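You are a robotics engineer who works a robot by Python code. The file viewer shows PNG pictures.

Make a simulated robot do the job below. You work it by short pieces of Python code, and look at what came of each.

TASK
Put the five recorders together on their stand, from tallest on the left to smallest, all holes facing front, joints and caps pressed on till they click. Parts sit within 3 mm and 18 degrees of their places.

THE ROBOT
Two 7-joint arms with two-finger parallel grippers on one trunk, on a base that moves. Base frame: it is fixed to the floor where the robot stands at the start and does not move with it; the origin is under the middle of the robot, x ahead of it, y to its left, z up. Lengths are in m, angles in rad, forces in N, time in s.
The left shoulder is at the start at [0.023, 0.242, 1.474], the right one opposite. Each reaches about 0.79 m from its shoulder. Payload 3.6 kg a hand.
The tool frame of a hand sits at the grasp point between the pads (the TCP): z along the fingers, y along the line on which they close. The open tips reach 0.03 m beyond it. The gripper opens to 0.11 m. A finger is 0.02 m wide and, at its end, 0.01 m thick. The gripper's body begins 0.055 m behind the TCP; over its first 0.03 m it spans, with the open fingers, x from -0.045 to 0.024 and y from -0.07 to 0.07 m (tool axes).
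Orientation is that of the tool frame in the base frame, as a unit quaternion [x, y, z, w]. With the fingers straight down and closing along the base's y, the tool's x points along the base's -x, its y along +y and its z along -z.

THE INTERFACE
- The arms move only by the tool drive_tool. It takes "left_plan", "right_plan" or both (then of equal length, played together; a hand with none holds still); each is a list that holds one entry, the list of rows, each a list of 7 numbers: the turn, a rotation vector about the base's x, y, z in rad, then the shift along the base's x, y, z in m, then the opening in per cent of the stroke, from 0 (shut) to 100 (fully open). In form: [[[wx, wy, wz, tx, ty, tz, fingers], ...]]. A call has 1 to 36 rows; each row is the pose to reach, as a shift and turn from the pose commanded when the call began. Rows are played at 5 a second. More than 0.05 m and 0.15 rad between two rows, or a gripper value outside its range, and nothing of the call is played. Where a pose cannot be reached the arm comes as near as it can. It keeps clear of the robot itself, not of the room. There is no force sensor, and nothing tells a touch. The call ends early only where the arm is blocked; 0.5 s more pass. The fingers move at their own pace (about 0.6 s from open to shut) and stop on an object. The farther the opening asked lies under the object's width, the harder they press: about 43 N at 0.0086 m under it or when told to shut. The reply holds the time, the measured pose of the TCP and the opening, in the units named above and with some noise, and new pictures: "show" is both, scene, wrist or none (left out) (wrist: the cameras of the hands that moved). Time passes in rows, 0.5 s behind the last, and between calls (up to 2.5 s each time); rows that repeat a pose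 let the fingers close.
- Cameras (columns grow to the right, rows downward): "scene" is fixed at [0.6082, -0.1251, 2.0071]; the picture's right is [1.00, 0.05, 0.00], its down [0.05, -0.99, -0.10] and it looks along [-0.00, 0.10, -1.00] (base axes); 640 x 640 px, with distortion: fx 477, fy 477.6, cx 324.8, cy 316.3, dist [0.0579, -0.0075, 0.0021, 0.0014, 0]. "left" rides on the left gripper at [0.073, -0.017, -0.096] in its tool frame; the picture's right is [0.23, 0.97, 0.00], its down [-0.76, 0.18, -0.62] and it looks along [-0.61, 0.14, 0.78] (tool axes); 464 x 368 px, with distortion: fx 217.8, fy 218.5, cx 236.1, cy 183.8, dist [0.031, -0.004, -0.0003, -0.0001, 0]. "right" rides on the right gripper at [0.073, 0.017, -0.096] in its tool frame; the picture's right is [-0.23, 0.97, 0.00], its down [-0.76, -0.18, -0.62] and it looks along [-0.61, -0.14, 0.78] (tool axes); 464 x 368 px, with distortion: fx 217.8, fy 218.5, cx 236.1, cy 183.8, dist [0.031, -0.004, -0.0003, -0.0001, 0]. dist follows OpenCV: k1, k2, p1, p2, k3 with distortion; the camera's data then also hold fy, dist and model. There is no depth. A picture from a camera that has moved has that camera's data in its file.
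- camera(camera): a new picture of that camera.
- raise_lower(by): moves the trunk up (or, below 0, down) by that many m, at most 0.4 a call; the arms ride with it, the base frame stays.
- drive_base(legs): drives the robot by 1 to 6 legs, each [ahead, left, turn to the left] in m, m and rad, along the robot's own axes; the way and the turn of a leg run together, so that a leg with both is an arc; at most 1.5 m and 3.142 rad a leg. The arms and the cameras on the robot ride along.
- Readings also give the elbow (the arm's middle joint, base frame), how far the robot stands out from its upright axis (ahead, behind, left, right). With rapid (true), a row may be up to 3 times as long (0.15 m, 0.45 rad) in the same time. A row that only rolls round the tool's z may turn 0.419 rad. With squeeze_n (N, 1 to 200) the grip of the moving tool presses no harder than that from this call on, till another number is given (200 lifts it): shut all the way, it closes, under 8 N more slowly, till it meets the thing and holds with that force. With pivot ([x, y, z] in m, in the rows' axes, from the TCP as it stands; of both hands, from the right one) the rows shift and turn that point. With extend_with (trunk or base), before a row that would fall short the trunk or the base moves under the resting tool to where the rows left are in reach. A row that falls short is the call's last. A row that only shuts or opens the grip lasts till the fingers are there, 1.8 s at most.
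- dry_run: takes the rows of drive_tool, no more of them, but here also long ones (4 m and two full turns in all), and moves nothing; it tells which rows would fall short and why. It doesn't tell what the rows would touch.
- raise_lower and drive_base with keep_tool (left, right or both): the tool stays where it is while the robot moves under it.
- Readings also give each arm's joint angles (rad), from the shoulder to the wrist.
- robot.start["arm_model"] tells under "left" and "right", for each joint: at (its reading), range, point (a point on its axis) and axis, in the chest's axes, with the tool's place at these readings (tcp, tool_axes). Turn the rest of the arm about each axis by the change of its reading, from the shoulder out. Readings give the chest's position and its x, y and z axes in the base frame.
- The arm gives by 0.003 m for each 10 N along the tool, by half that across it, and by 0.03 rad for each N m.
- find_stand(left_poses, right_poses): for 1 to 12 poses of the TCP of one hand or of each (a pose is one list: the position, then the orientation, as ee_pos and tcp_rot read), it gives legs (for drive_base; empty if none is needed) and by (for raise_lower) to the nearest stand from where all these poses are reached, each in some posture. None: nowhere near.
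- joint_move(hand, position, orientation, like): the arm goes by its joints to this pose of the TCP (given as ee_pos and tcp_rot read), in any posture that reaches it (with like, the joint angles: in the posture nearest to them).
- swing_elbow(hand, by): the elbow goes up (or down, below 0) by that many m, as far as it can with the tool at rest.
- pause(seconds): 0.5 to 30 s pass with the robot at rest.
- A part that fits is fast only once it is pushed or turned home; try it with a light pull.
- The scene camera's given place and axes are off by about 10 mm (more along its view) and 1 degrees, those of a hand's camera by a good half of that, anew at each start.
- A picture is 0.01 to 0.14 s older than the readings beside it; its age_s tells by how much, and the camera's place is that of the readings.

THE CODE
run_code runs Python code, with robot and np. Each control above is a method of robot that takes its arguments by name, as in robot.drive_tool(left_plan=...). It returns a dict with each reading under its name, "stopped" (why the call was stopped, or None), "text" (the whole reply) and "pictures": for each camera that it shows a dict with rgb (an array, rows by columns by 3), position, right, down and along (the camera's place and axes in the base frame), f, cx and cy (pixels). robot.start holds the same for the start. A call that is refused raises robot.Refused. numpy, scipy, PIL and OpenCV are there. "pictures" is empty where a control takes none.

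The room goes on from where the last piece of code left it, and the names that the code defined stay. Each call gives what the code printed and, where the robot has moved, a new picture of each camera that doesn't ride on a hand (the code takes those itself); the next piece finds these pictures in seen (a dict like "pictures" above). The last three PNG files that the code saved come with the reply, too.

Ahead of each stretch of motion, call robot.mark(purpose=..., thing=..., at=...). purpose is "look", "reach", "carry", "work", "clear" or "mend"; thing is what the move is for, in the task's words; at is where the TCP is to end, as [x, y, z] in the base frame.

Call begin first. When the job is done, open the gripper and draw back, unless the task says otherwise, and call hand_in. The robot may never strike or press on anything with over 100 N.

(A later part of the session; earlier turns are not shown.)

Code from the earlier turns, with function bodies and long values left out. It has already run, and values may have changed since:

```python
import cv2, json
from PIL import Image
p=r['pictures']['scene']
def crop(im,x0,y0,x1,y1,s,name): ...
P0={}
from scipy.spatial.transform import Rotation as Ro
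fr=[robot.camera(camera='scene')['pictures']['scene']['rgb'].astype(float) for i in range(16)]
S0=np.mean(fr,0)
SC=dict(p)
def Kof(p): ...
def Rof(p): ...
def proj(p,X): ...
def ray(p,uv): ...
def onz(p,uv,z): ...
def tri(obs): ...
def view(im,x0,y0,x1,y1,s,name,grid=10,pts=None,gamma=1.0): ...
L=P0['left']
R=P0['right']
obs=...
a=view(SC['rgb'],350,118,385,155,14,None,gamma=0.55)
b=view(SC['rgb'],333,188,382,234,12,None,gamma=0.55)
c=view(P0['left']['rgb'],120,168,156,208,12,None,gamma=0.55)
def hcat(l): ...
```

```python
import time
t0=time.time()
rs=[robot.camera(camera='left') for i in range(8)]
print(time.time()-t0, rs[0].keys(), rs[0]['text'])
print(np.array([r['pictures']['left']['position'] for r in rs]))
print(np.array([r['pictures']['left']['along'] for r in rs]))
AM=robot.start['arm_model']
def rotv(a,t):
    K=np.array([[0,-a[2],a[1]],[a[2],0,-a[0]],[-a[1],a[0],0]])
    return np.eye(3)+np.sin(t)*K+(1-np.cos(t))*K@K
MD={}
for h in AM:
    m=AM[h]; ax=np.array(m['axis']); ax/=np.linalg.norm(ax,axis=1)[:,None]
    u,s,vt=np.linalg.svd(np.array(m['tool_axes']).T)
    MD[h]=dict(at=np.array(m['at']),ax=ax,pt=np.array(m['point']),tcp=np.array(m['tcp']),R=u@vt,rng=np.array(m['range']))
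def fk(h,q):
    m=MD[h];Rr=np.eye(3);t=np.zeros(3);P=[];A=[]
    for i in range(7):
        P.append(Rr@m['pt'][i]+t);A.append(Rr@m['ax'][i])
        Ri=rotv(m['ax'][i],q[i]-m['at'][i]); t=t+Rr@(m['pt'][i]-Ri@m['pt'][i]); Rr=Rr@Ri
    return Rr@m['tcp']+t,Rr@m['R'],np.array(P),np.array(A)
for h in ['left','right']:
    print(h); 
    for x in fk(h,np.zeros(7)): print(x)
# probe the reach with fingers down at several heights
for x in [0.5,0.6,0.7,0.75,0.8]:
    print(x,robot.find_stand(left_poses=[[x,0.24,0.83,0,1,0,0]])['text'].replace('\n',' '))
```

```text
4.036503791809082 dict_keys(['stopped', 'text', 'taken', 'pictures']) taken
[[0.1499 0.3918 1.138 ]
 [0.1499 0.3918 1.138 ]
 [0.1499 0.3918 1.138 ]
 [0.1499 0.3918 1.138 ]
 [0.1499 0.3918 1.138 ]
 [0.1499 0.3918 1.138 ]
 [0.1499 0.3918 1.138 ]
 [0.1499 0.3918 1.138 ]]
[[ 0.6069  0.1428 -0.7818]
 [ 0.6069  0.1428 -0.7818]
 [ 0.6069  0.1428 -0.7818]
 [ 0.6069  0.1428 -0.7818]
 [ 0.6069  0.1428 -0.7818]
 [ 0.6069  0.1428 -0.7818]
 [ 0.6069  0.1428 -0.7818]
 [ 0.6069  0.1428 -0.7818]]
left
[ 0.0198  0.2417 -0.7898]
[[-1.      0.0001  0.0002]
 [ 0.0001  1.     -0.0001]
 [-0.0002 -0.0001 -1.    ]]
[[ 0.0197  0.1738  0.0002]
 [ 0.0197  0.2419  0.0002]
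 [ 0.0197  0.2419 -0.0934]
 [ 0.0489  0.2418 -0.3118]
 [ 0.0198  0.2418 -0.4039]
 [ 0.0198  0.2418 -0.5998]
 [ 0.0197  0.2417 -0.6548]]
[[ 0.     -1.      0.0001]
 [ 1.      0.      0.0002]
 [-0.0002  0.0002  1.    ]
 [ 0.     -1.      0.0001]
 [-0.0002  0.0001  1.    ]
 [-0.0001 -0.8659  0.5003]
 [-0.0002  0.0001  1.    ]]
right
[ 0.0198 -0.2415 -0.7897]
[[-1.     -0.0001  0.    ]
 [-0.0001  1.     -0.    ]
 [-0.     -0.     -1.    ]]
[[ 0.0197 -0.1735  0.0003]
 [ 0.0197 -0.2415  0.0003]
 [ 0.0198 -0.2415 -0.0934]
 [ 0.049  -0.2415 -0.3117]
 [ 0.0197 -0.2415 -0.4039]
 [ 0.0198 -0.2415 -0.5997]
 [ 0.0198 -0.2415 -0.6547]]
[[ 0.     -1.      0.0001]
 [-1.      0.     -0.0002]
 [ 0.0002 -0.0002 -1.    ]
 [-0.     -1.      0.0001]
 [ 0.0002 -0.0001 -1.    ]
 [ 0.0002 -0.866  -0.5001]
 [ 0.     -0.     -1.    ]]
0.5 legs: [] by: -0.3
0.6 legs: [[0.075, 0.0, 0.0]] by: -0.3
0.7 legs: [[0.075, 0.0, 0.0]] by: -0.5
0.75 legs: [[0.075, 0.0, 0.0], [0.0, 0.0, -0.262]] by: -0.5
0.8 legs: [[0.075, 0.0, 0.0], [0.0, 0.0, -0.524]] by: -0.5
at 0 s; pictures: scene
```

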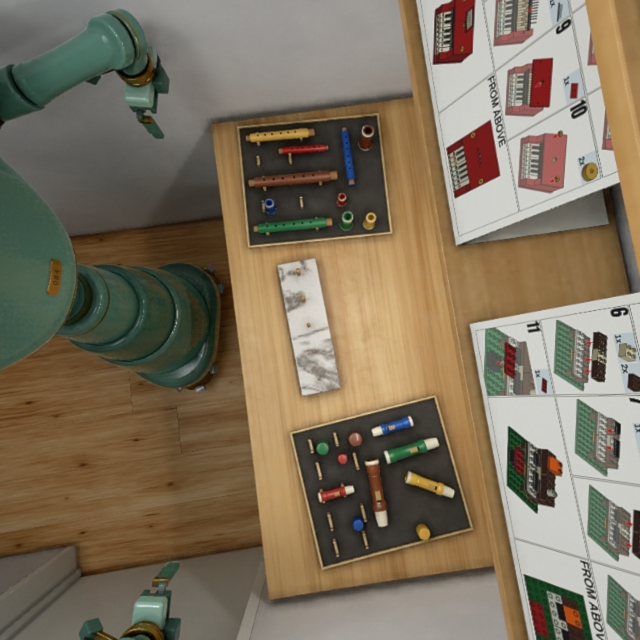

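```python
Z0={h:fk(h,np.zeros(7)) for h in MD}
def sp1(a,p,q):
    p=p-a*(a@p);q=q-a*(a@q); return np.arctan2(a@np.cross(p,q),p@q)
def dec3(a1,a2,a3,Rm):
    q=Rm@a3;p=a3;c=a1@a2
    al=(c*(a2@p)-a1@q)/(c*c-1);be=(c*(a1@q)-a2@p)/(c*c-1);cr=np.cross(a1,a2)
    g2=(1-al*al-be*be-2*al*be*c)/(cr@cr)
    if g2<0: return []
    out=[]
    for s in (1,-1):
        z=al*a1+be*a2+s*np.sqrt(g2)*cr
        t2=sp1(a2,p,z);t1=sp1(a1,z,q)
        Rr=(rotv(a1,t1)@rotv(a2,t2)).T@Rm
        x=np.cross(a3,a2); out.append((t1,t2,sp1(a3,x,Rr@x)))
    return out
def ik_all(h,pos,Rm,n=36):
    t0,R0,P,A=Z0[h];S=P[1];E=P[3];W=P[5];rng=MD[h]['rng']
    w=pos-Rm[:,2]*np.linalg.norm(t0-W);d=np.linalg.norm(w-S)
    qs=np.linspace(0.2,2.513,120)
    if h not in DT: DT[h]=np.array([np.linalg.norm(E+rotv(A[3],q)@(W-E)-S) for q in qs])
    if d>DT[h][0] or d<DT[h][-1]: return []
    q4=np.interp(-d,-DT[h],qs);R4=rotv(A[3],q4);w0=E+R4@(W-E)-S
    a=w0/np.linalg.norm(w0);b=(w-S)/d;c=np.cross(a,b);Rb=rotv(c/np.linalg.norm(c),np.arctan2(np.linalg.norm(c),a@b))
    out=[]
    for psi in np.arange(n)*2*np.pi/n:
        Rs=rotv(b,psi)@Rb
        for s in dec3(A[0],A[1],A[2],Rs):
            s=np.array(s)
            if np.any(s<rng[:3,0]) or np.any(s>rng[:3,1]): continue
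            for t in dec3(A[4],A[5],A[6],(Rs@R4).T@Rm@R0.T):
                q=np.r_[s,q4,t]
                if np.all(q>rng[:,0]) and np.all(q<rng[:,1]): out.append((q,S+Rs@(E-S)))
    return out
DT={}
TH=np.radians(10.8)
def Rz(a): return rotv(np.array([0,0,1.]),a)
def Ry(a): return rotv(np.array([0,1.,0]),a)
def Rx(a): return rotv(np.array([1.,0,0]),a)
RT=Rz(TH)
def uv2xy(u,v,z): return RT@np.array([u,v,z])
def xy2uv(p): return np.array(p)@RT
D=np.radians
RDOWN=np.diag([-1.,1,-1])      # camera toward the robot
def Rtool(yaw,pitch):
    # camera-up family: approach direction has heading yaw, pitched down by pitch (90 = straight down, tool x toward the heading)
    z=np.array([np.cos(pitch),0,-np.sin(pitch)]);x=np.array([np.sin(pitch),0,np.cos(pitch)])
    return Rz(yaw)@np.c_[x,np.cross(z,x),z]
def tochest(B,pos,Rm):
    # B=(x,y,heading,z chest)
    Rb=Rz(B[2]); return Rb.T@(np.array(pos)-np.array([B[0],B[1],B[3]])),Rb.T@Rm
def sols(h,B,pos,Rm,n=36):
    o=ik_all(h,*tochest(B,pos,Rm),n=n)
    return [(q,Rz(B[2])@e+np.array([B[0],B[1],B[3]])) for q,e in o]
def rep(h,B,name,pos,Rm):
    o=sols(h,B,pos,Rm)
    s=''
    for sg in (-1,1):
        oo=[(q,e) for q,e in o if np.sign(q[5])==sg and e[2]>0.87 and -0.68<xy2uv(e)[1]<0.37]
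        if not oo: s+='   | none'+' '*55; continue
        rng=MD[h]['rng']
        q,e=min(oo,key=lambda t:t[1][2]*2+np.sum(np.maximum(0,0.35-np.minimum(t[0]-rng[:,0],rng[:,1]-t[0]))**2)*10)
        s+='   | %2d '%len(oo)+' '.join('%5.2f'%x for x in q)+' e '+' '.join('%5.2f'%x for x in xy2uv(e))
    print('%-10s'%name+s)
FR=D(13.6)
TA={'ftBrown':([0.688,0.462,0.85],Rtool(D(20),D(70))),'ftYel':([0.705,0.24,0.85],Rtool(0,D(90))),'ftBlue':([0.451,0.265,0.84],Rtool(0,D(90))),
'peg0dn':([0.529,0.10,0.87],Rtool(FR,D(90))),'peg4dn':([0.594,-0.163,0.85],Rtool(FR,D(90))),
'mBrown':([0.452,0.338,0.83],Rtool(D(9),D(105))),'mGreen':([0.47,0.225,0.83],Rtool(D(9),D(105))),'mYel':([0.43,0.45,0.83],Rx(D(15))@Rtool(D(9),D(105))),
'mRed':([0.56,0.44,0.82],Rtool(D(189),D(105))),'mBlue':([0.635,0.44,0.82],Rtool(D(-81),D(105))),
'pl0':([0.529,0.10,0.95],Rtool(FR,D(15))),'pl2':([0.562,-0.032,0.92],Rtool(FR,D(15))),'pl4':([0.594,-0.163,0.90],Rtool(FR,D(15)))}
for (u,v,hd,z) in [(0.09,-0.05,0,1.1),(0.09,-0.05,0,1.2),(0.09,-0.05,-10,1.1)]:
    xy=uv2xy(u,v,0);B=(xy[0],xy[1],D(hd),z);print(np.round(B,3))
    for k,(pp,Rm) in TA.items(): rep('left',B,k,pp,Rm)
```

```text
[ 0.098 -0.032  0.     1.1  ]
ftBrown      | 26  0.97  0.33  0.29  0.92  0.59 -1.92 -2.62 e  0.43  0.24  0.96   | 26  0.97  0.33  0.29  0.92  2.49  1.92 -0.72 e  0.43  0.24  0.96
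ftYel        | 29  1.19  0.06 -0.02  0.59  0.83 -2.22 -2.39 e  0.45  0.15  1.01   | 26  1.19  0.06 -0.02  0.59  2.40  2.22 -0.83 e  0.45  0.15  1.01
ftBlue       |  2 -0.87  2.36  0.38  2.12  1.97 -0.93 -1.92 e  0.38  0.36  1.23   |  2 -0.87  2.36  0.38  2.12 -1.66  0.93  0.73 e  0.38  0.36  1.23
peg0dn       | 10  1.11  0.50 -1.09  1.76  2.11 -2.39 -0.90 e  0.44  0.26  0.98   |  9  1.25  0.55 -1.27  1.76 -2.57  2.16  0.63 e  0.44  0.27  1.02
peg4dn       | none                                                          | none                                                       
mBrown       |  5 -0.91  2.33  0.28  1.82  2.47 -1.14 -2.26 e  0.38  0.36  1.21   |  5 -0.91  2.33  0.28  1.82 -1.30  1.14  0.26 e  0.38  0.36  1.21
mGreen       |  7  0.96  0.86 -1.04  1.84  2.30 -2.33 -1.23 e  0.38  0.36  0.98   |  6  0.96  0.86 -1.04  1.84 -2.57  2.33  0.19 e  0.38  0.36  0.98
mYel         | 13  0.96 -0.28  1.14  1.78 -0.58 -2.16  2.72 e  0.40  0.08  0.93   | 14  0.84 -0.22  1.00  1.78  1.01  2.39 -2.03 e  0.38  0.10  0.91
mRed         | 17  0.70  0.04  0.72  1.59  0.64 -2.46  0.31 e  0.37  0.17  0.88   | 15  0.70  0.04  0.72  1.59  1.88  2.46  1.54 e  0.37  0.17  0.88
mBlue        | 29  0.93  0.29  0.15  0.92  0.63 -2.30  2.19 e  0.42  0.23  0.95   | 27  0.93  0.29  0.15  0.92  2.09  2.30 -2.64 e  0.42  0.23  0.95
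pl0          | 11  0.64  0.42 -1.06  2.31  0.33 -2.31 -1.21 e  0.36  0.25  0.87   |  9  0.64  0.42 -1.06  2.31  1.78  2.31  0.24 e  0.36  0.25  0.87
pl2          | 11  0.78  0.05 -1.25  1.84  0.27 -2.29 -1.06 e  0.37  0.13  0.88   |  8  0.78  0.05 -1.25  1.84  1.74  2.29  0.41 e  0.37  0.13  0.88
pl4          |  8  1.05 -0.34 -1.51  1.16  0.45 -2.13 -0.81 e  0.37  0.01  0.96   |  8  1.05 -0.34 -1.51  1.16  2.13  2.13  0.86 e  0.37  0.01  0.96
[ 0.098 -0.032  0.     1.2  ]
ftBrown      | 25  0.89  0.45 -0.05  0.69  0.74 -1.50 -2.66 e  0.41  0.27  1.04   | 26  0.95  0.23  0.59  0.69  2.43  1.50 -0.65 e  0.42  0.22  1.05
ftYel        | none                                                          | none                                                       
ftBlue       |  3  0.22  0.65 -0.34  1.98  1.66 -2.43 -1.67 e  0.27  0.35  0.96   |  2  0.18  0.52 -0.21  1.98  2.64  2.64 -0.69 e  0.26  0.32  0.94
peg0dn       | 12  0.70  0.34 -0.79  1.66  1.70 -2.47 -1.11 e  0.38  0.23  0.98   | 10  1.20  0.54 -1.51  1.66 -2.45  1.77  0.81 e  0.44  0.27  1.10
peg4dn       | none                                                          | none                                                       
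mBrown       |  5  0.33  0.74 -0.33  1.67  1.99 -2.59 -1.58 e  0.29  0.36  0.99   |  5  0.69 -0.36  0.98  1.67  1.17  2.52 -1.87 e  0.34  0.06  0.98
mGreen       | 10  0.53  0.63 -0.66  1.69  1.97 -2.49 -1.35 e  0.34  0.32  0.99   |  9  0.79  0.79 -1.08  1.69 -2.59  2.07  0.23 e  0.37  0.35  1.04
mYel         | 13  0.40  0.04  0.63  1.63  0.56 -2.70 -2.64 e  0.30  0.19  0.92   | 14  0.48 -0.05  0.75  1.63  1.41  2.50 -1.75 e  0.32  0.16  0.93
mRed         | 20  0.43  0.22  0.48  1.42  0.75 -2.04  0.33 e  0.32  0.23  0.94   | 17  0.43  0.22  0.48  1.42  2.53  2.04  2.11 e  0.32  0.23  0.94
mBlue        | 29  0.91  0.24  0.28  0.62  0.24 -1.81  1.95 e  0.42  0.22  1.04   | 26  0.91  0.24  0.28  0.62  2.24  1.81 -2.33 e  0.42  0.22  1.04
pl0          | 17 -0.04  0.04 -0.59  2.13 -0.55 -1.31 -1.96 e  0.17  0.18  0.89   | 17 -0.04  0.04 -0.59  2.13  1.86  1.31  0.45 e  0.17  0.18  0.89
pl2          | 17  0.37 -0.04 -1.03  1.64 -0.42 -1.70 -1.39 e  0.27  0.12  0.92   | 15  0.37 -0.04 -1.03  1.64  1.68  1.70  0.71 e  0.27  0.12  0.92
pl4          | none                                                          | none                                                       
[ 0.098 -0.032 -0.175  1.1  ]
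ftBrown      | 26  0.74  0.49  0.42  1.19  0.80 -2.11 -2.50 e  0.44  0.25  0.92   | 26  0.74  0.49  0.42  1.19  2.49  2.11 -0.81 e  0.44  0.25  0.92
ftYel        | 23  0.97  0.44 -0.31  1.04  1.53 -2.51 -1.95 e  0.47  0.19  0.96   | 27  1.05 -0.04  0.61  1.04  1.59  2.48 -1.33 e  0.46  0.07  0.96
ftBlue       |  5 -0.60  2.26  0.02  2.27  1.85 -0.83 -1.86 e  0.41  0.35  1.25   |  5 -0.60  2.26  0.02  2.27 -1.72  0.83  0.85 e  0.41  0.35  1.25
peg0dn       |  9  1.05  0.75 -1.05  1.95  2.13 -2.33 -0.81 e  0.47  0.27  0.99   |  8  1.23  0.80 -1.28  1.95 -2.48  2.09  0.80 e  0.48  0.28  1.03
peg4dn       | 14  1.33 -0.13 -1.31  0.85  1.85 -1.99 -1.14 e  0.45 -0.00  1.03   | 13  1.40 -0.12 -1.46  0.85 -2.39  1.89  0.76 e  0.45  0.00  1.05
mBrown       | 13 -0.62  2.23 -0.12  1.97  2.42 -1.00 -2.30 e  0.41  0.35  1.24   | 14 -0.62  2.23 -0.12  1.97 -1.26  1.00  0.31 e  0.41  0.35  1.24
mGreen       |  6  0.55  1.01 -0.59  2.01  2.37 -2.50 -1.06 e  0.39  0.37  0.96   |  6  0.55  1.01 -0.59  2.01 -2.73  2.50  0.12 e  0.39  0.37  0.96
mYel         | 14  0.88 -0.12  1.22  1.92 -0.43 -2.28  2.69 e  0.42  0.07  0.91   | 16  0.75 -0.06  1.10  1.92  0.97  2.55 -2.24 e  0.41  0.10  0.88
mRed         | 18  0.15  0.69  0.43  1.74  1.50 -2.36  0.96 e  0.32  0.34  0.87   | 17  0.78  0.03  1.07  1.74  1.67  2.46  1.27 e  0.42  0.12  0.89
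mBlue        | 32  0.74  0.38  0.41  1.20  0.72 -2.53  2.24 e  0.44  0.21  0.91   | 29  0.67  0.66 -0.00  1.20  2.39  2.54 -2.59 e  0.43  0.28  0.92
pl0          |  5  0.56  0.56 -1.01  2.44  0.47 -2.55 -0.99 e  0.40  0.25  0.87   |  4  0.56  0.56 -1.01  2.44  1.56  2.55  0.09 e  0.40  0.25  0.87
pl2          |  8  0.78  0.21 -1.24  1.97  0.49 -2.59 -0.80 e  0.42  0.13  0.89   |  5  0.78  0.21 -1.24  1.97  1.53  2.59  0.23 e  0.42  0.13  0.89
pl4          | 12  1.01 -0.15 -1.42  1.35  0.53 -2.36 -0.70 e  0.41  0.01  0.94   | 10  1.01 -0.15 -1.42  1.35  1.92  2.36  0.68 e  0.41  0.01  0.94
at 0 s; pictures: none, as the robot has not moved
```

```python
print(xy2uv(onz(SC,[(219,288),(212,270),(213,370),(200,388),(180,389)],0.08)))
print(xy2uv(onz(SC,[(220,310),(218,345)],0.25)))
def q_of(Rm): return list(map(float,Ro.from_matrix(Rm).as_quat()))
def pose(pos,Rm): return list(map(float,pos))+q_of(Rm)
for x,y in [(0.8,0.1),(0.84,0.0),(0.86,-0.1),(0.88,-0.2),(0.9,-0.3),(0.78,0.2)]:
    try:
        r=robot.find_stand(left_poses=[[x,y,0.83,0,1,0,0]]); print(x,y,r['text'].replace('\n',' '))
    except Exception as e: print(e)
def margin(h,B,pos,Rm,n=24,sg=None):
    o=sols(h,B,pos,Rm,n); rng=MD[h]['rng'];best=-1
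    for q,e in o:
        ev=xy2uv(e)
        if sg and np.sign(q[5])!=sg: continue
        if e[2]<0.88 or ev[1]>0.35 or ev[1]<-0.66: continue
        m=np.min(np.minimum(q-rng[:,0],rng[:,1]-q)[:6]); m=min(m,q[3]-0.4)
        best=max(best,m)
    return best
TA['ftYel']=([0.705,0.24,0.85],Rz(FR)@Ry(D(-15))@RDOWN)
TA['ftBrown']=([0.688,0.462,0.86],Rz(FR)@Ry(D(-15))@RDOWN)
TA['peg4dn']=([0.594,-0.163,0.86],Rz(FR)@Ry(D(-15))@RDOWN)
TA['peg0dn']=([0.529,0.10,0.88],Rz(FR)@Ry(D(-15))@RDOWN)
print(list(TA))
for v in [-0.05,-0.12,-0.18]:
  for hd in [0,-10,-20]:
    for z in [1.15,1.22,1.29]:
        xy=uv2xy(0.105,v,0);B=(xy[0],xy[1],D(hd),z)
        print(v,hd,z,' '.join('%5.2f'%margin('left',B,pp,Rm) for k,(pp,Rm) in TA.items()))
```

```text
[[ 0.1902  0.1246  0.08  ]
 [ 0.171   0.2024  0.08  ]
 [ 0.1271 -0.2009  0.08  ]
 [ 0.0679 -0.2639  0.08  ]
 [-0.0107 -0.2562  0.08  ]]
[[ 0.2178  0.0107  0.25  ]
 [ 0.1951 -0.1164  0.25  ]]
0.8 0.1 legs: [[0.075, 0.0, 0.0], [0.0, 0.0, -0.524]] by: -0.5
0.84 0.0 legs: [[0.15, -0.225, 0.0], [0.0, 0.0, -0.262]] by: -0.5
0.86 -0.1 legs: [[0.15, -0.225, 0.0], [0.0, 0.0, -0.524]] by: -0.5
0.88 -0.2 legs: [[0.15, -0.225, 0.0], [0.0, 0.0, -0.524]] by: -0.5
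0.9 -0.3 legs: [[0.15, -0.225, 0.0], [0.0, 0.0, -1.047]] by: -0.5
0.78 0.2 legs: [[0.075, 0.0, 0.0], [0.0, 0.0, -0.262]] by: -0.5
['ftBrown', 'ftYel', 'ftBlue', 'peg0dn', 'peg4dn', 'mBrown', 'mGreen', 'mYel', 'mRed', 'mBlue', 'pl0', 'pl2', 'pl4']
-0.05 0 1.15  0.45  0.73  0.15  0.54  0.04  0.12  0.22  0.22  0.76  0.55  0.25  0.48  0.04
-0.05 0 1.22  0.24  0.58  0.34  0.64 -1.00  0.11  0.65  0.29  0.97  0.31  0.40  0.49 -1.00
-0.05 0 1.29 -1.00  0.29  0.69  0.78 -1.00  0.55  0.99  0.53  0.83 -1.00  0.61  0.45 -1.00
-0.05 -10 1.15  0.74  0.99  0.25  0.37  0.32  0.29  0.13  0.35  0.60  0.80  0.12  0.56  0.23
-0.05 -10 1.22  0.59  0.87  0.38  0.47  0.27  0.22  0.44  0.37  0.92  0.65  0.29  0.60  0.18
-0.05 -10 1.29  0.33  0.66  0.56  0.62  0.16  0.64  0.83  0.56  1.00  0.35  0.50  0.60  0.05
-0.05 -20 1.15  0.92  0.91  0.13  0.21  0.57  0.36  0.32  0.50  0.65  0.64  0.01  0.32  0.39
-0.05 -20 1.22  0.79  1.03  0.27  0.32  0.53  0.36  0.50  0.44  0.81  0.85  0.19  0.60  0.37
-0.05 -20 1.29  0.58  0.90  0.45  0.48  0.46  0.53  0.69  0.54  0.90  0.61  0.41  0.67  0.28
-0.12 0 1.15  0.18  0.78  0.40  0.42  0.34  0.23  0.66  0.37  1.05  0.41  0.10  0.50  0.29
-0.12 0 1.22 -1.00  0.63  0.54  0.52  0.30  0.57  0.79  0.47  0.89  0.09  0.27  0.67  0.27
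-0.12 0 1.29 -1.00  0.36  0.71  0.67  0.23  1.02  0.98  0.92  0.66 -1.00  0.48  0.67  0.19
-0.12 -10 1.15  0.54  1.02  0.28  0.26  0.57  0.53  0.50  0.55  0.93  0.70 -1.00  0.38  0.43
-0.12 -10 1.22  0.36  0.89  0.41  0.36  0.54  0.70  0.64  0.56  1.04  0.51  0.16  0.55  0.43
-0.12 -10 1.29 -1.00  0.69  0.59  0.52  0.48  0.95  0.82  0.88  0.83  0.11  0.39  0.77  0.36
-0.12 -20 1.15  0.73  0.90  0.18  0.11  0.80  0.53  0.38  0.65  0.81  0.88 -1.00  0.26  0.50
-0.12 -20 1.22  0.58  1.02  0.32  0.22  0.77  0.67  0.51  0.77  0.92  0.71  0.07  0.44  0.51
-0.12 -20 1.29  0.32  0.91  0.50  0.38  0.71  0.76  0.70  0.73  0.93  0.43  0.31  0.66  0.53
-0.18 0 1.15 -1.00  0.76  0.48  0.36  0.54  0.77  0.69  1.01  0.87  0.15  0.02  0.34  0.49
-0.18 0 1.22 -1.00  0.61  0.60  0.46  0.51  0.93  0.82  0.96  0.70 -1.00  0.20  0.52  0.47
-0.18 0 1.29 -1.00  0.34  0.77  0.61  0.46  0.90  1.01  0.74  0.42 -1.00  0.42  0.74  0.41
-0.18 -10 1.15  0.24  1.00  0.36  0.20  0.76  0.75  0.54  0.81  1.01  0.52 -1.00  0.22  0.56
-0.18 -10 1.22 -1.00  0.87  0.49  0.31  0.73  0.77  0.68  0.96  0.85  0.27  0.10  0.40  0.60
-0.18 -10 1.29 -1.00  0.66  0.66  0.47  0.68  1.02  0.87  0.87  0.61 -1.00  0.33  0.63  0.57
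-0.18 -20 1.15  0.48  0.94  0.28  0.06  0.64  0.64  0.43  0.78  0.82  0.71 -1.00  0.10  0.44
-0.18 -20 1.22  0.28  1.05  0.41  0.18  0.75  0.77  0.57  0.78  0.93  0.52  0.02  0.30  0.69
-0.18 -20 1.29 -1.00  0.87  0.59  0.35  0.90  0.64  0.76  0.81  0.71  0.13  0.26  0.53  0.69
at 0 s; pictures: scene
```

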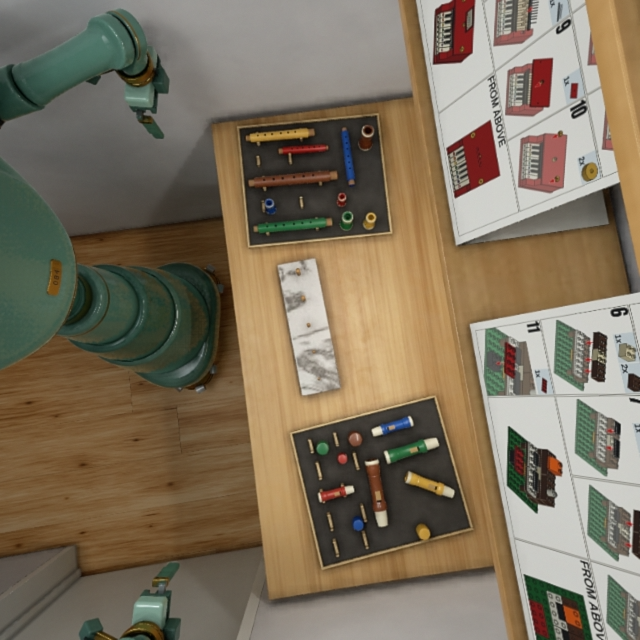

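```python
import pickle,os
from scipy.spatial.transform import Slerp
from scipy.interpolate import PchipInterpolator
def Rq(q): return Ro.from_quat(q).as_matrix()
def rv(Rm): return Ro.from_matrix(Rm).as_rotvec()
def Rv(v): return Ro.from_rotvec(v).as_matrix()
ST=dict(robot.start)
CMD={h:[np.array(ST[h+'_ee_pos']),RDOWN.copy(),100.] for h in MD}
PICS=[]   # every hand picture with its readings
LOG=[]
def meas(h,r=None):
    r=r or ST; return np.array(r[h+'_ee_pos']),Rq(r[h+'_tcp_rot'])
def fkw(h,r=None):
    r=r or ST; t,Rm,P,A=fk(h,np.array(r[h+'_joint angles'])); C=np.array(r['chest axes']).T
    u,s,vt=np.linalg.svd(C);C=u@vt;c=np.array(r['chest position'])
    return C@t+c,C@Rm,P@C.T+c
def path(h,wps,vm=0.04,wm=0.125,n=None,ease=True,blend=0.03):
    # wps: (pos,R,opening) waypoints; corners are rounded; returns absolute poses per row
    W=[CMD[h]]+[[np.array(w[0],float),w[1],w[2]] for w in wps]
    seg=[max(np.linalg.norm(b[0]-a[0])/vm,np.linalg.norm(rv(b[1]@a[1].T))/wm,1e-3) for a,b in zip(W,W[1:])]
    s=np.r_[0,np.cumsum(seg)];T=s[-1]
    N=n or int(np.ceil(T+(1.5 if ease and T>1 else 0)))
    tt=np.arange(1,N+1)/N
    if ease and N>2:
        v=np.minimum(1,np.minimum(np.arange(N)+0.9,N-np.arange(N)-0.3)/2.0);tt=np.cumsum(v)/v.sum()
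    sl=Slerp(s,Ro.from_matrix([w[1] for w in W]));P=np.array([w[0] for w in W]);G=np.array([w[2] for w in W])
    out=[]
    for t in tt*T:
        t=min(t,T);b=min(blend/vm,t,T-t);ts=np.linspace(t-b,t+b,7)
        pp=np.array([np.interp(ts,s,P[:,k]).mean() for k in range(3)])
        out.append([pp,sl(np.clip(ts,0,T)).mean().as_matrix(),float(np.interp(t,s,G))])
    out[-1]=[W[-1][0].copy(),W[-1][1].copy(),float(W[-1][2])]
    return out
def rows(h,ps): return [[*map(float,rv(Rm@CMD[h][1].T)),*map(float,pp-CMD[h][0]),float(np.clip(g,0,100))] for pp,Rm,g in ps]
def status(hs=('left','right')):
    for h in hs:
        pp,Rm=meas(h)
        print(h,'pos',pp,'err mm',np.round((pp-CMD[h][0])*1e3,1),'rot err',np.round(rv(Rm@CMD[h][1].T),3),'w',ST[h+'_width'],'\n   q',ST[h+'_joint angles'],'elbow uv',np.round(xy2uv(ST[h+'_elbow']),3))
    print('t',ST['time_s'],'base',ST['robot x, y, heading'],'chest',ST['chest position'])
def upd(r):
    for k,v in r.items():
        if k!='pictures': ST[k]=v
    LOG.append(({k:v for k,v in r.items() if k!='pictures'},{h:[x.copy() if hasattr(x,'copy') else x for x in CMD[h]] for h in CMD}))
    if r.get('stopped'): print('STOPPED:',r['stopped'])
def dry(**pl):
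    r=robot.dry_run(**{h+'_plan':[rows(h,ps)] for h,ps in pl.items()}); print('dry:',r['text']); return r
def go(quiet=False,kw={},**pl):
    N=max(len(x) for x in pl.values())
    pl={h:ps+[ps[-1]]*(N-len(ps)) for h,ps in pl.items()}
    for i in range(0,N,36):
        r=robot.drive_tool(**{h+'_plan':[rows(h,ps[i:i+36])] for h,ps in pl.items()},**kw)
        for h,ps in pl.items(): CMD[h]=[x.copy() if hasattr(x,'copy') else x for x in ps[i:i+36][-1]]
        upd(r)
        if r.get('stopped'): print(r['text']);break
    if not quiet: status(list(pl))
    return r
def snap(c,n=4,tag=''):
    ps=[robot.camera(camera=c)['pictures'][c] for i in range(n)]
    p=dict(ps[-1]);p['rgb']=np.mean([x['rgb'] for x in ps],0).round().astype(np.uint8);p['cam']=c;p['tag']=tag;p['id']=len(PICS)
    if c!='scene':
        p['meas']=meas(c);p['fk']=fkw(c)[:2];p['cmd']=[x.copy() if hasattr(x,'copy') else x for x in CMD[c]];p['width']=ST[c+'_width']
    p['t']=ST['time_s'];PICS.append(p);return p
def resync(hs):
    for h in hs: CMD[h][0],CMD[h][1]=meas(h)
for c in ['left','right','scene']: snap(c,8,'start')
def Rbelow(yaw,tilt): return Rz(yaw)@Ry(-tilt)@RDOWN   # camera on the near side, fingers tilted toward the heading
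xy=uv2xy(0.095,-0.08,0);BA=(xy[0],xy[1],D(-14),1.25);print(BA)
Wp=uv2xy(0.44,-0.42,0.95);WR=Rbelow(TH+D(50),D(45))
rep('right',BA,'watch',Wp,WR)
pc,Rc=tochest(BA,Wp,WR);pw=pc+np.array([0,0,1.4747]);print(pw)
ps=path('right',[(pw,Rc,100)]);print(len(ps));dry(right=ps)
```

```text
(np.float64(0.1083077939860834), np.float64(-0.06078175517265126), np.float64(-0.24434609527920614), 1.25)
watch        | 16  0.36  0.10  0.07  1.72  1.67 -2.25 -0.26 e  0.12 -0.39  0.97   | 14  0.40  0.47 -0.30  1.72 -2.47  1.73  1.74 e  0.08 -0.49  1.00
[ 0.4558 -0.1639  1.1747]
14
dry: every row is in reach
at 0 s; pictures: scene
```

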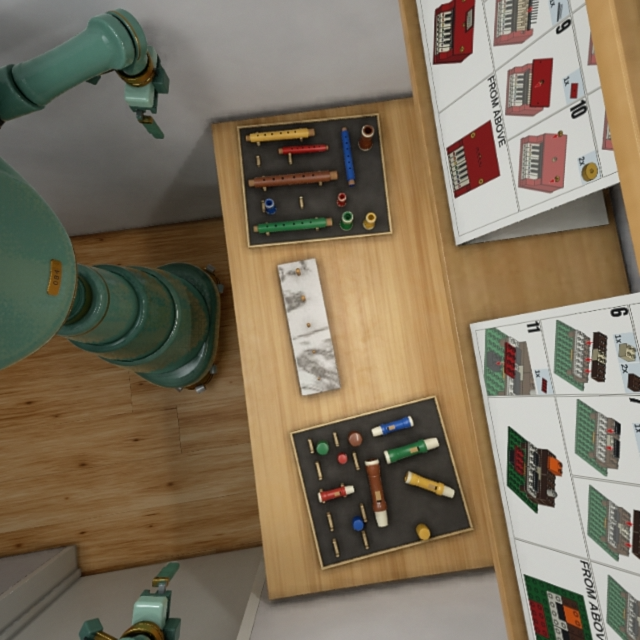

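```python
Lp=np.array([0.56,0.25,0.98]);LR=Rbelow(FR,D(15))
pc2,Rc2=tochest(BA,Lp,LR);pw2=pc2+np.array([0,0,1.4747]);print(pw2,xy2uv(pw2))
pr=path('right',[(pw,Rc,100)]);pl=path('left',[(pw2,Rc2,100)],n=len(pr))
d=dry(left=pl,right=pr)
if 'every row' in d['text']:
    robot.mark(purpose='reach',thing='foot joints of the recorders',at=[0.56,0.25,0.98])
    go(left=pl,right=pr)
    for c in ['left','right']:
        p=snap(c,4,'m1');view(p['rgb'],0,0,464,368,2,c+'.png',grid=0)
        print(p['fk'][0]-p['cmd'][0],rv(p['fk'][1]@p['cmd'][1].T))
    snap('scene',4,'m1')
```

```text
[0.3631 0.4108 1.2047] [0.4336 0.3355 1.2047]
dry: every row is in reach
STOPPED: stopped in row 10 (left hand): the arm was blocked; the commanded pose is now the measured one
time_s: 2.4
left_ee_pos: [0.3052, 0.4082, 1.1404]
left_tcp_rot: [-0.142, 0.987, 0.019, 0.077]
left_width: 0.11
left_joint angles: [-0.124, 0.52, 0.29, 2.166, 1.559, -2.532, 1.347]
left_elbow: [0.0148, 0.4049, 1.2054]
right_ee_pos: [0.4098, -0.3262, 1.1369]
right_tcp_rot: [-0.363, 0.899, 0.15, 0.194]
right_width: 0.1102
right_joint angles: [0.251, 1.014, -0.405, 1.824, 1.723, -1.417, 0.014]
right_elbow: [0.091, -0.5004, 1.3097]
left joints allow a turn about the tool's z of: [4.363, -1.571]
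right joints allow a turn about the tool's z of: [2.967, -2.967]
trunk travel left (down, up): [-0.587, 0.176]
robot x, y, heading: [-0.0047, -0.0014, 0.002]
stands out: [0.469, 0.27, 0.479, 0.579]
chest position: [0.0024, -0.002, 1.4734]
chest axes: [[1.0, 0.0001, -0.0079], [-0.0001, 1.0, 0.0012], [0.0079, -0.0012, 1.0]]
stopped in row 10 (left hand): the arm was blocked; the commanded pose is now the measured one
left pos [0.3052 0.4082 1.1404] err mm [-57.9  -2.6 -64.3] rot err [-0.024  0.102 -0.194] w 0.11 
   q [-0.124, 0.52, 0.29, 2.166, 1.559, -2.532, 1.347] elbow uv [0.09  0.395 1.205]
right pos [ 0.4098 -0.3262  1.1369] err mm [ -46.  -162.3  -37.8] rot err [-0.204  0.265 -0.482] w 0.1102 
   q [0.251, 1.014, -0.405, 1.824, 1.723, -1.417, 0.014] elbow uv [-0.004 -0.509  1.31 ]
t 2.4 base [-0.0047, -0.0014, 0.002] chest [0.0024, -0.002, 1.4734]
[-0.0577 -0.002  -0.0643] [-0.0234  0.1007 -0.1927]
[-0.0469 -0.1633 -0.0387] [-0.2022  0.2641 -0.4839]
at 2 s; pictures: scene, left.png, right.png
```

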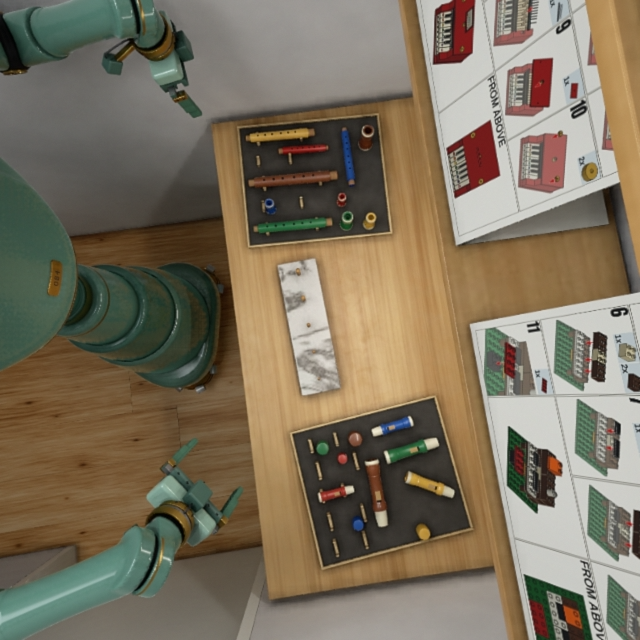

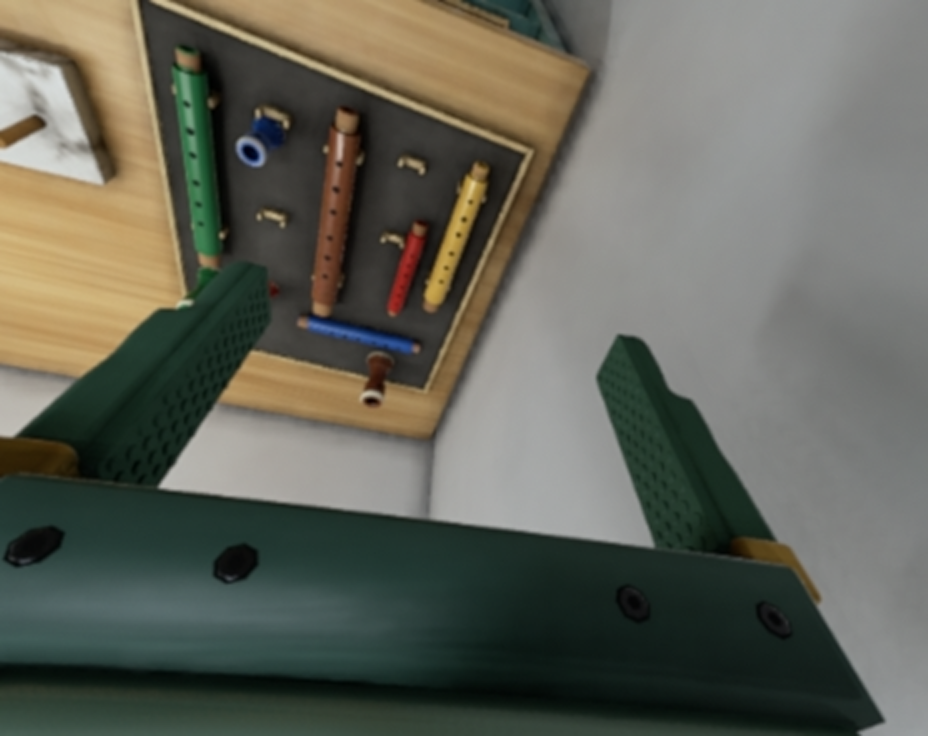

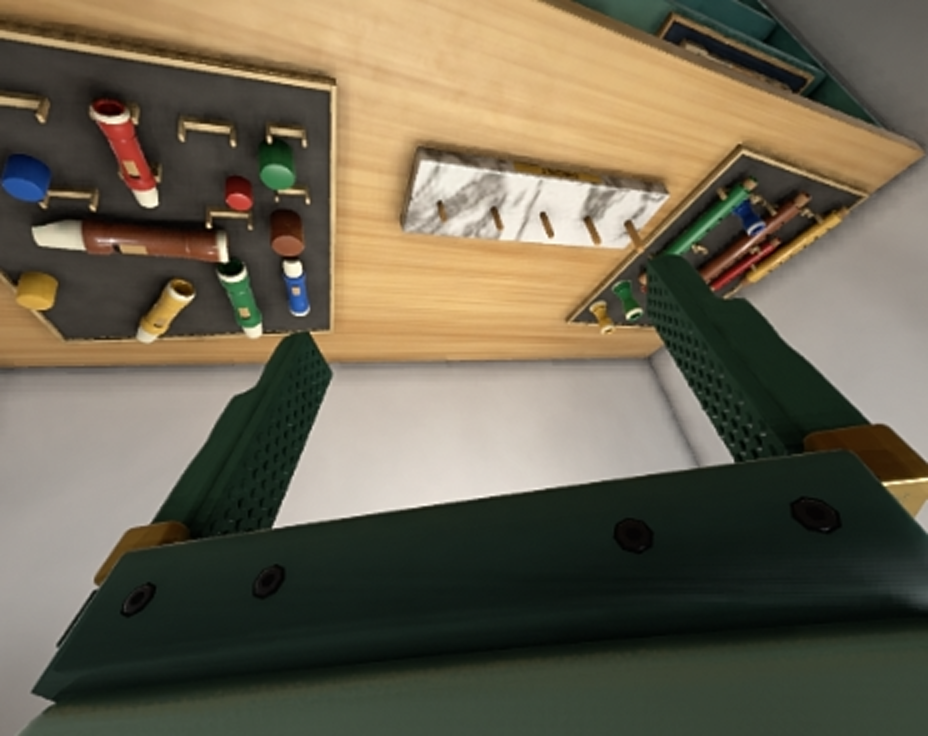

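```python
resync(['left','right'])
for p in PICS[-3:-1]: p['cmd']=None
def jac(h,q):
    t,Rm,P,A=fk(h,q); return t,Rm,np.r_[np.cross(A,t-P).T,A.T],P
def track(h,q,poses,gain=0.0,W=None,sub=4,qref=None):
    # poses in chest frame; least-norm tracking with a pull away from the limits
    q=np.array(q,float);rng=MD[h]['rng'];out=[];W=np.ones(7) if W is None else W
    t0,R0,_,_=fk(h,q)
    for pp,Rm in poses:
        dv=rv(Rm@R0.T)
        for k in range(1,sub+1):
            pt=t0+(pp-t0)*k/sub;Rt=Rv(dv*k/sub)@R0
            for it in range(3):
                t,Rr,J,P=jac(h,q);e=np.r_[pt-t,rv(Rt@Rr.T)];Jw=J*W
                Jp=W[:,None]*(Jw.T@np.linalg.inv(Jw@Jw.T+1e-5*np.eye(6)));dq=Jp@e
                if it==0 and gain:
                    g=((rng.mean(1) if qref is None else qref)-q);dq=dq+gain/sub*(np.eye(7)-Jp@J)@g
                q=np.clip(q+dq,rng[:,0],rng[:,1])
        t0,R0=pp,Rm;out.append(q.copy())
    return np.array(out)
for h in MD:
    q0=np.array(robot.start[h+'_joint angles']);q1=np.array(ST[h+'_joint angles'])
    a=fk(h,q0);b=fk(h,q1);dv=rv(b[1]@a[1].T)
    ps=[(a[0]+(b[0]-a[0])*k/10,Rv(dv*k/10)@a[1]) for k in range(1,11)]
    print(h,'real',q1,b[2][3])
    for g in [0,0.02,0.05,0.1,0.3]:
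        q=track(h,q0,ps,g)[-1];print(g,q,fk(h,q)[2][3])
    q=track(h,q0,ps,0.3,qref=q0)[-1];print('q0',q,fk(h,q)[2][3])
    print(np.round(xy2uv(fkw(h)[2]),3))
```

```text
left real [-0.124  0.52   0.29   2.166  1.559 -2.532  1.347] [ 0.0145  0.4041 -0.2678]
0 [-0.026   0.2732  0.4144  2.166   1.6008 -2.8623  1.3537] [ 0.0387  0.3373 -0.2976]
0.02 [-0.0772  0.3935  0.3514  2.166   1.576  -2.6956  1.3459] [ 0.0251  0.3707 -0.2854]
0.05 [-0.1713  0.6701  0.221   2.166   1.5427 -2.3456  1.353 ] [ 0.0068  0.4406 -0.2417]
0.1 [-0.2479  1.0564  0.0374  2.166   1.5037 -1.8841  1.3797] [ 0.0106  0.514  -0.1549]
0.3 [ 0.1353  1.468  -0.599   2.1661  1.4501 -1.3907  1.4283] [ 0.0501  0.5505 -0.0446]
q0 [-0.0486  0.3241  0.3871  2.166   1.5884 -2.7901  1.3485] [ 0.0326  0.3516 -0.293 ]
[[0.054 0.165 1.474]
 [0.067 0.232 1.474]
 [0.065 0.279 1.393]
 [0.09  0.393 1.206]
 [0.183 0.384 1.231]
 [0.347 0.338 1.328]
 [0.355 0.34  1.274]]
right real [ 0.251  1.014 -0.405  1.824  1.723 -1.417  0.014] [ 0.0891 -0.5003 -0.1622]
0 [ 0.2443  1.0055 -0.3915  1.824   1.7214 -1.429   0.0157] [ 0.0886 -0.499  -0.1644]
0.02 [ 0.2713  1.0373 -0.4442  1.824   1.7275 -1.3836  0.009 ] [ 0.0905 -0.5038 -0.1559]
0.05 [ 0.3073  1.0717 -0.5084  1.824   1.7346 -1.3331  0.0012] [ 0.093  -0.5087 -0.1462]
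0.1 [ 0.3532  1.1067 -0.5839  1.824   1.7428 -1.2798 -0.0076] [ 0.0959 -0.5133 -0.1358]
0.3 [ 0.427   1.1492 -0.6957  1.824   1.7544 -1.2109 -0.0198] [ 0.1001 -0.5186 -0.1221]
q0 [ 0.2402  1.0002 -0.3831  1.824   1.7205 -1.4366  0.0168] [ 0.0883 -0.4982 -0.1659]
[[-0.011 -0.177  1.473]
 [-0.024 -0.243  1.473]
 [-0.027 -0.324  1.425]
 [-0.005 -0.51   1.31 ]
 [ 0.09  -0.512  1.297]
 [ 0.281 -0.466  1.303]
 [ 0.298 -0.446  1.255]]
at 2 s; pictures: none, as the robot has not moved
```

```python
def leg_to(x,y,hd):
    b=ST['robot x, y, heading'];th=hd-b[2];d=(Rz(-b[2])@np.array([x-b[0],y-b[1],0]))[:2]
    if abs(th)>1e-4:
        V=np.array([[np.sin(th),-(1-np.cos(th))],[1-np.cos(th),np.sin(th)]])/th;d=np.linalg.solve(V,d)
    return [float(d[0]),float(d[1]),float(th)]
lg=leg_to(*BA[:3]);print(lg)
robot.mark(purpose='reach',thing='foot joints of the recorders',at=[0.51,0.26,0.95])
r=robot.drive_base(legs=[lg]);upd(r);resync(MD);status()
for c in ['left','right']:
    p=snap(c,4,'m2');p['cmd']=None;view(p['rgb'],0,0,464,368,2,c+'.png',grid=0)
snap('scene',4,'m2');
```

```text
[0.1196593811623124, -0.045401040599122776, -0.24634609527920615]
left pos [0.5079 0.263  1.1389] err mm [0. 0. 0.] rot err [0. 0. 0.] w 0.11 
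   q [-0.122, 0.52, 0.286, 2.164, 1.56, -2.532, 1.353] elbow uv [0.284 0.28  1.204]
right pos [ 0.4301 -0.4754  1.1378] err mm [0. 0. 0.] rot err [0. 0. 0.] w 0.1102 
   q [0.251, 1.016, -0.405, 1.824, 1.723, -1.417, 0.017] elbow uv [-0.032 -0.571  1.312]
t 4.4 base [0.111, -0.0576, -0.244] chest [0.1137, -0.0592, 1.4745]
at 4 s; pictures: scene, left.png, right.png
```

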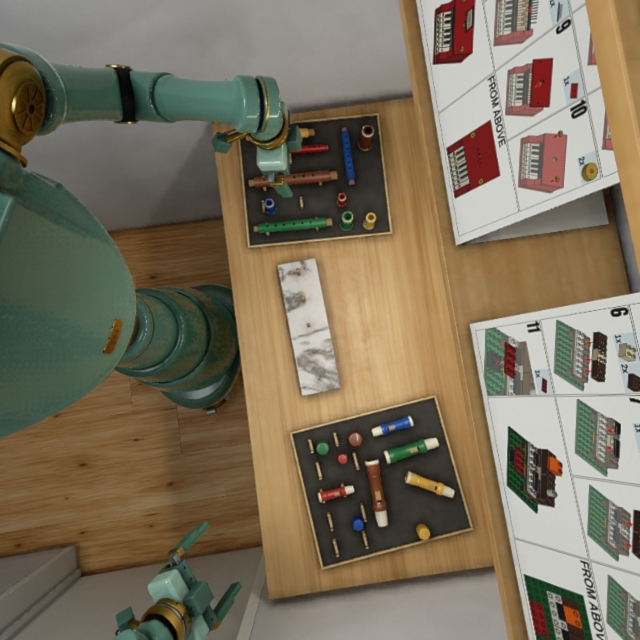

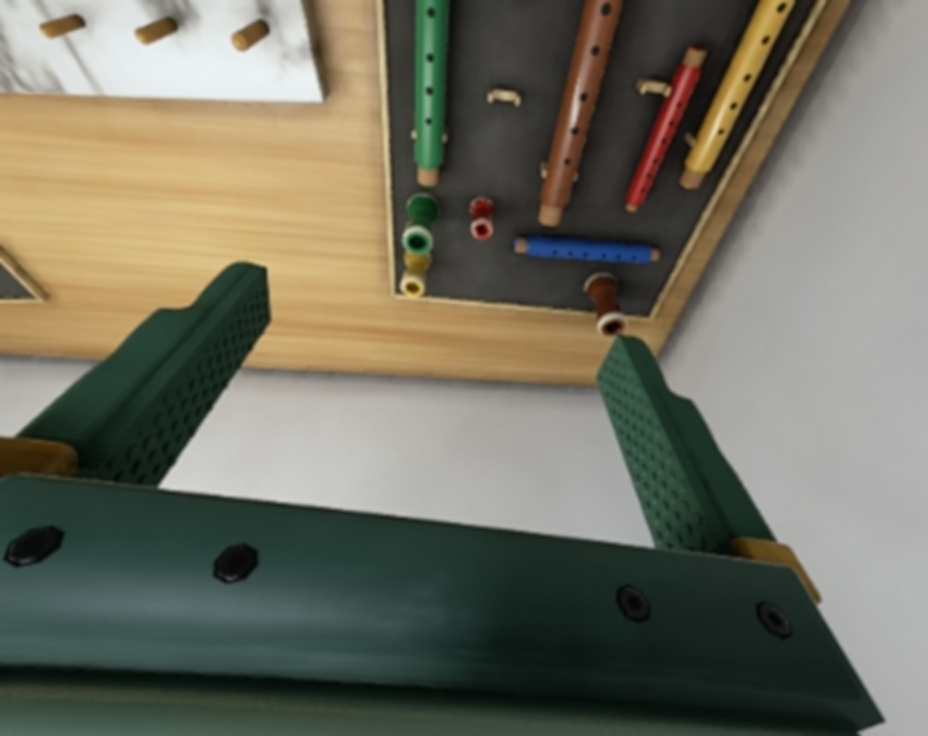

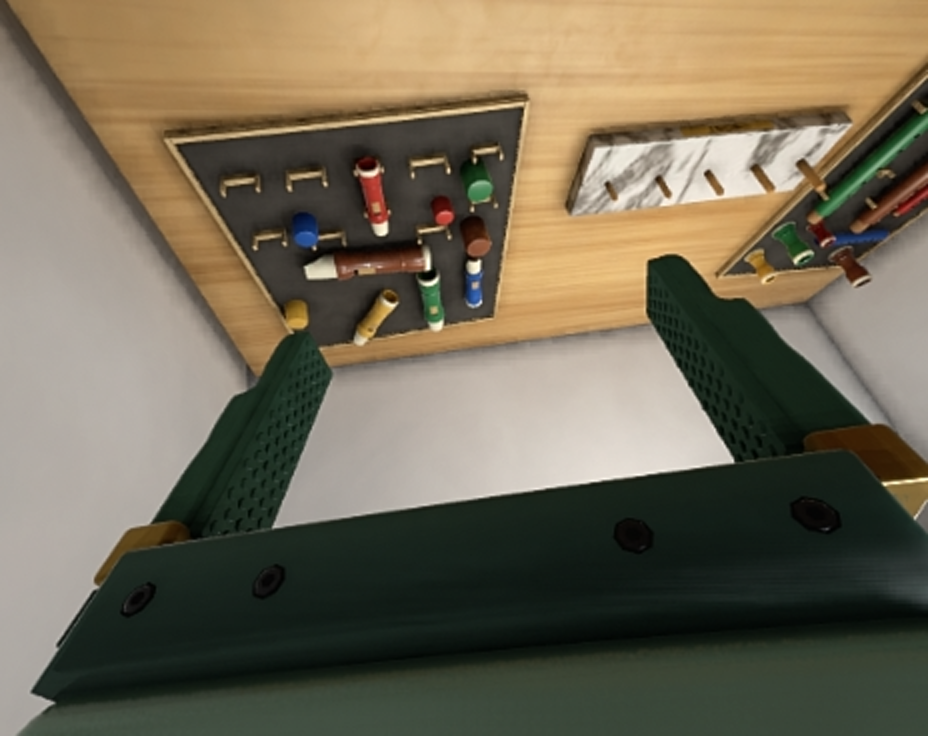

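```python
def onv(p,uv,v):
    d=xy2uv(ray(p,uv));o=xy2uv(p['position']);return o+d*((v-o[1])/d[:,1])[:,None]
print('handle',onv(PICS[1],[(16,242)],-0.77),onv(PICS[1],[(45,225),(0,197)],-0.71))
print('right arm',np.round(xy2uv(fkw('right')[2]),3))
print('table corners',xy2uv(onz(PICS[7],[(3,0),(125,189),(404,151)],0.785)),xy2uv(onz(PICS[3],[(293.5,33),(216.5,219)],0.785)))
```

```text
handle [[ 0.2108 -0.77    1.0889]] [[ 0.1974 -0.71    1.1067]
 [ 0.1773 -0.71    1.1072]]
right arm [[ 0.046 -0.245  1.475]
 [ 0.017 -0.307  1.475]
 [-0.006 -0.384  1.427]
 [-0.03  -0.571  1.312]
 [ 0.062 -0.596  1.3  ]
 [ 0.258 -0.597  1.305]
 [ 0.279 -0.583  1.256]]
table corners [[ 0.4188 -0.7665  0.785 ]
 [ 0.9694 -0.7722  0.785 ]
 [ 0.9534  0.4634  0.785 ]] [[0.363  0.4337 0.785 ]
 [0.9542 0.4568 0.785 ]]
at 4 s; pictures: none, as the robot has not moved
```

```python
a=view(PICS[6]['rgb'],195,90,255,155,8,None,gamma=0.6)
b=view(PICS[6]['rgb'],285,130,320,172,12,None,gamma=0.6)
c=view(PICS[3]['rgb'],175,170,205,208,12,None,gamma=0.6)
d=view(PICS[3]['rgb'],113,50,150,90,12,None,gamma=0.6)
Image.fromarray(hcat([a,b,c,d])).save('a.png')
a=view(PICS[7]['rgb'],365,100,445,150,9,None,gamma=0.6)
b=view(PICS[4]['rgb'],288,92,390,172,7,None,gamma=0.6)
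Image.fromarray(hcat([a,b])).save('b.png')
def chestT():
    C=np.array(ST['chest axes']).T;u,s,vt=np.linalg.svd(C);return np.array(ST['chest position']),u@vt
def track2(h,q,poses,m=0.36,sub=3):
    # least-norm tracking; a joint within m of a limit is pushed back through the null space
    q=np.array(q,float);rng=MD[h]['rng'];out=[];t0,R0,_,_=fk(h,q)
    for pp,Rm in poses:
        dv=rv(Rm@R0.T)
        for k in range(1,sub+1):
            pt=t0+(pp-t0)*k/sub;Rt=Rv(dv*k/sub)@R0
            for it in range(4):
                t,Rr,J,P=jac(h,q);e=np.r_[pt-t,rv(Rt@Rr.T)]
                Jp=J.T@np.linalg.inv(J@J.T+1e-5*np.eye(6));dq=Jp@e
                if it<2:
                    g=np.maximum(0,rng[:,0]+m-q)-np.maximum(0,q-rng[:,1]+m)
                    dq=dq+0.7*(np.eye(7)-Jp@J)@g
                q=np.clip(q+dq,rng[:,0],rng[:,1])
        t0,R0=pp,Rm;out.append(q.copy())
    return np.array(out)
def sim(h,ps,q=None,every=3,dz=0,show=True):
    c,C=chestT();c=c+np.array([0,0,dz]);q=ST[h+'_joint angles'] if q is None else q
    Q=track2(h,q,[(C.T@(pp-c),C.T@Rm) for pp,Rm,g in ps])
    E=[]
    for i,q in enumerate(Q):
        t,Rm,P,A=fk(h,q);e=xy2uv(C@P[3]+c);w=xy2uv(C@P[5]+c);E.append(e)
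        if show and (i%every==0 or i==len(Q)-1): print('%2d'%i,np.round(q,2),'elb',np.round(e,2),'wr',np.round(w,2),'err %.3f'%np.linalg.norm(C@t+c-ps[i][0]))
    E=np.array(E);print(h,'elbow v %.2f..%.2f  zmin %.2f  max dq %.2f'%(E[:,1].min(),E[:,1].max(),E[:,2].min(),np.abs(np.diff(Q,axis=0)).max() if len(Q)>1 else 0))
    return Q
pr=path('right',[(Wp+[0,0,0.21],WR,100)]);sim('right',pr)
pl=path('left',[(np.array([0.58,0.265,0.95+0.21]),Rbelow(FR,D(15)),100)],n=len(pr));sim('left',pl);
```

```text
0 [ 0.27  0.99 -0.41  1.82  1.72 -1.42 -0.02] elb [-0.02 -0.57  1.31] wr [ 0.27 -0.59  1.3 ] err 0.000
 3 [ 0.38  0.8  -0.47  1.79  1.74 -1.44 -0.23] elb [ 0.02 -0.55  1.27] wr [ 0.31 -0.55  1.3 ] err 0.000
 6 [ 0.46  0.64 -0.52  1.71  1.77 -1.46 -0.42] elb [ 0.07 -0.52  1.25] wr [ 0.35 -0.52  1.29] err 0.000
right elbow v -0.57..-0.52  zmin 1.25  max dq 0.08
 0 [-0.11  0.53  0.27  2.15  1.54 -2.5   1.36] elb [0.29 0.28 1.21] wr [0.52 0.16 1.33] err 0.000
 3 [ 0.01  0.53  0.23  2.07  1.46 -2.48  1.4 ] elb [0.32 0.27 1.21] wr [0.55 0.16 1.34] err 0.000
 6 [ 0.1   0.52  0.21  2.    1.39 -2.45  1.42] elb [0.34 0.25 1.21] wr [0.57 0.15 1.34] err 0.000
left elbow v 0.25..0.28  zmin 1.21  max dq 0.04
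at 4 s; pictures: a.png, b.png
```

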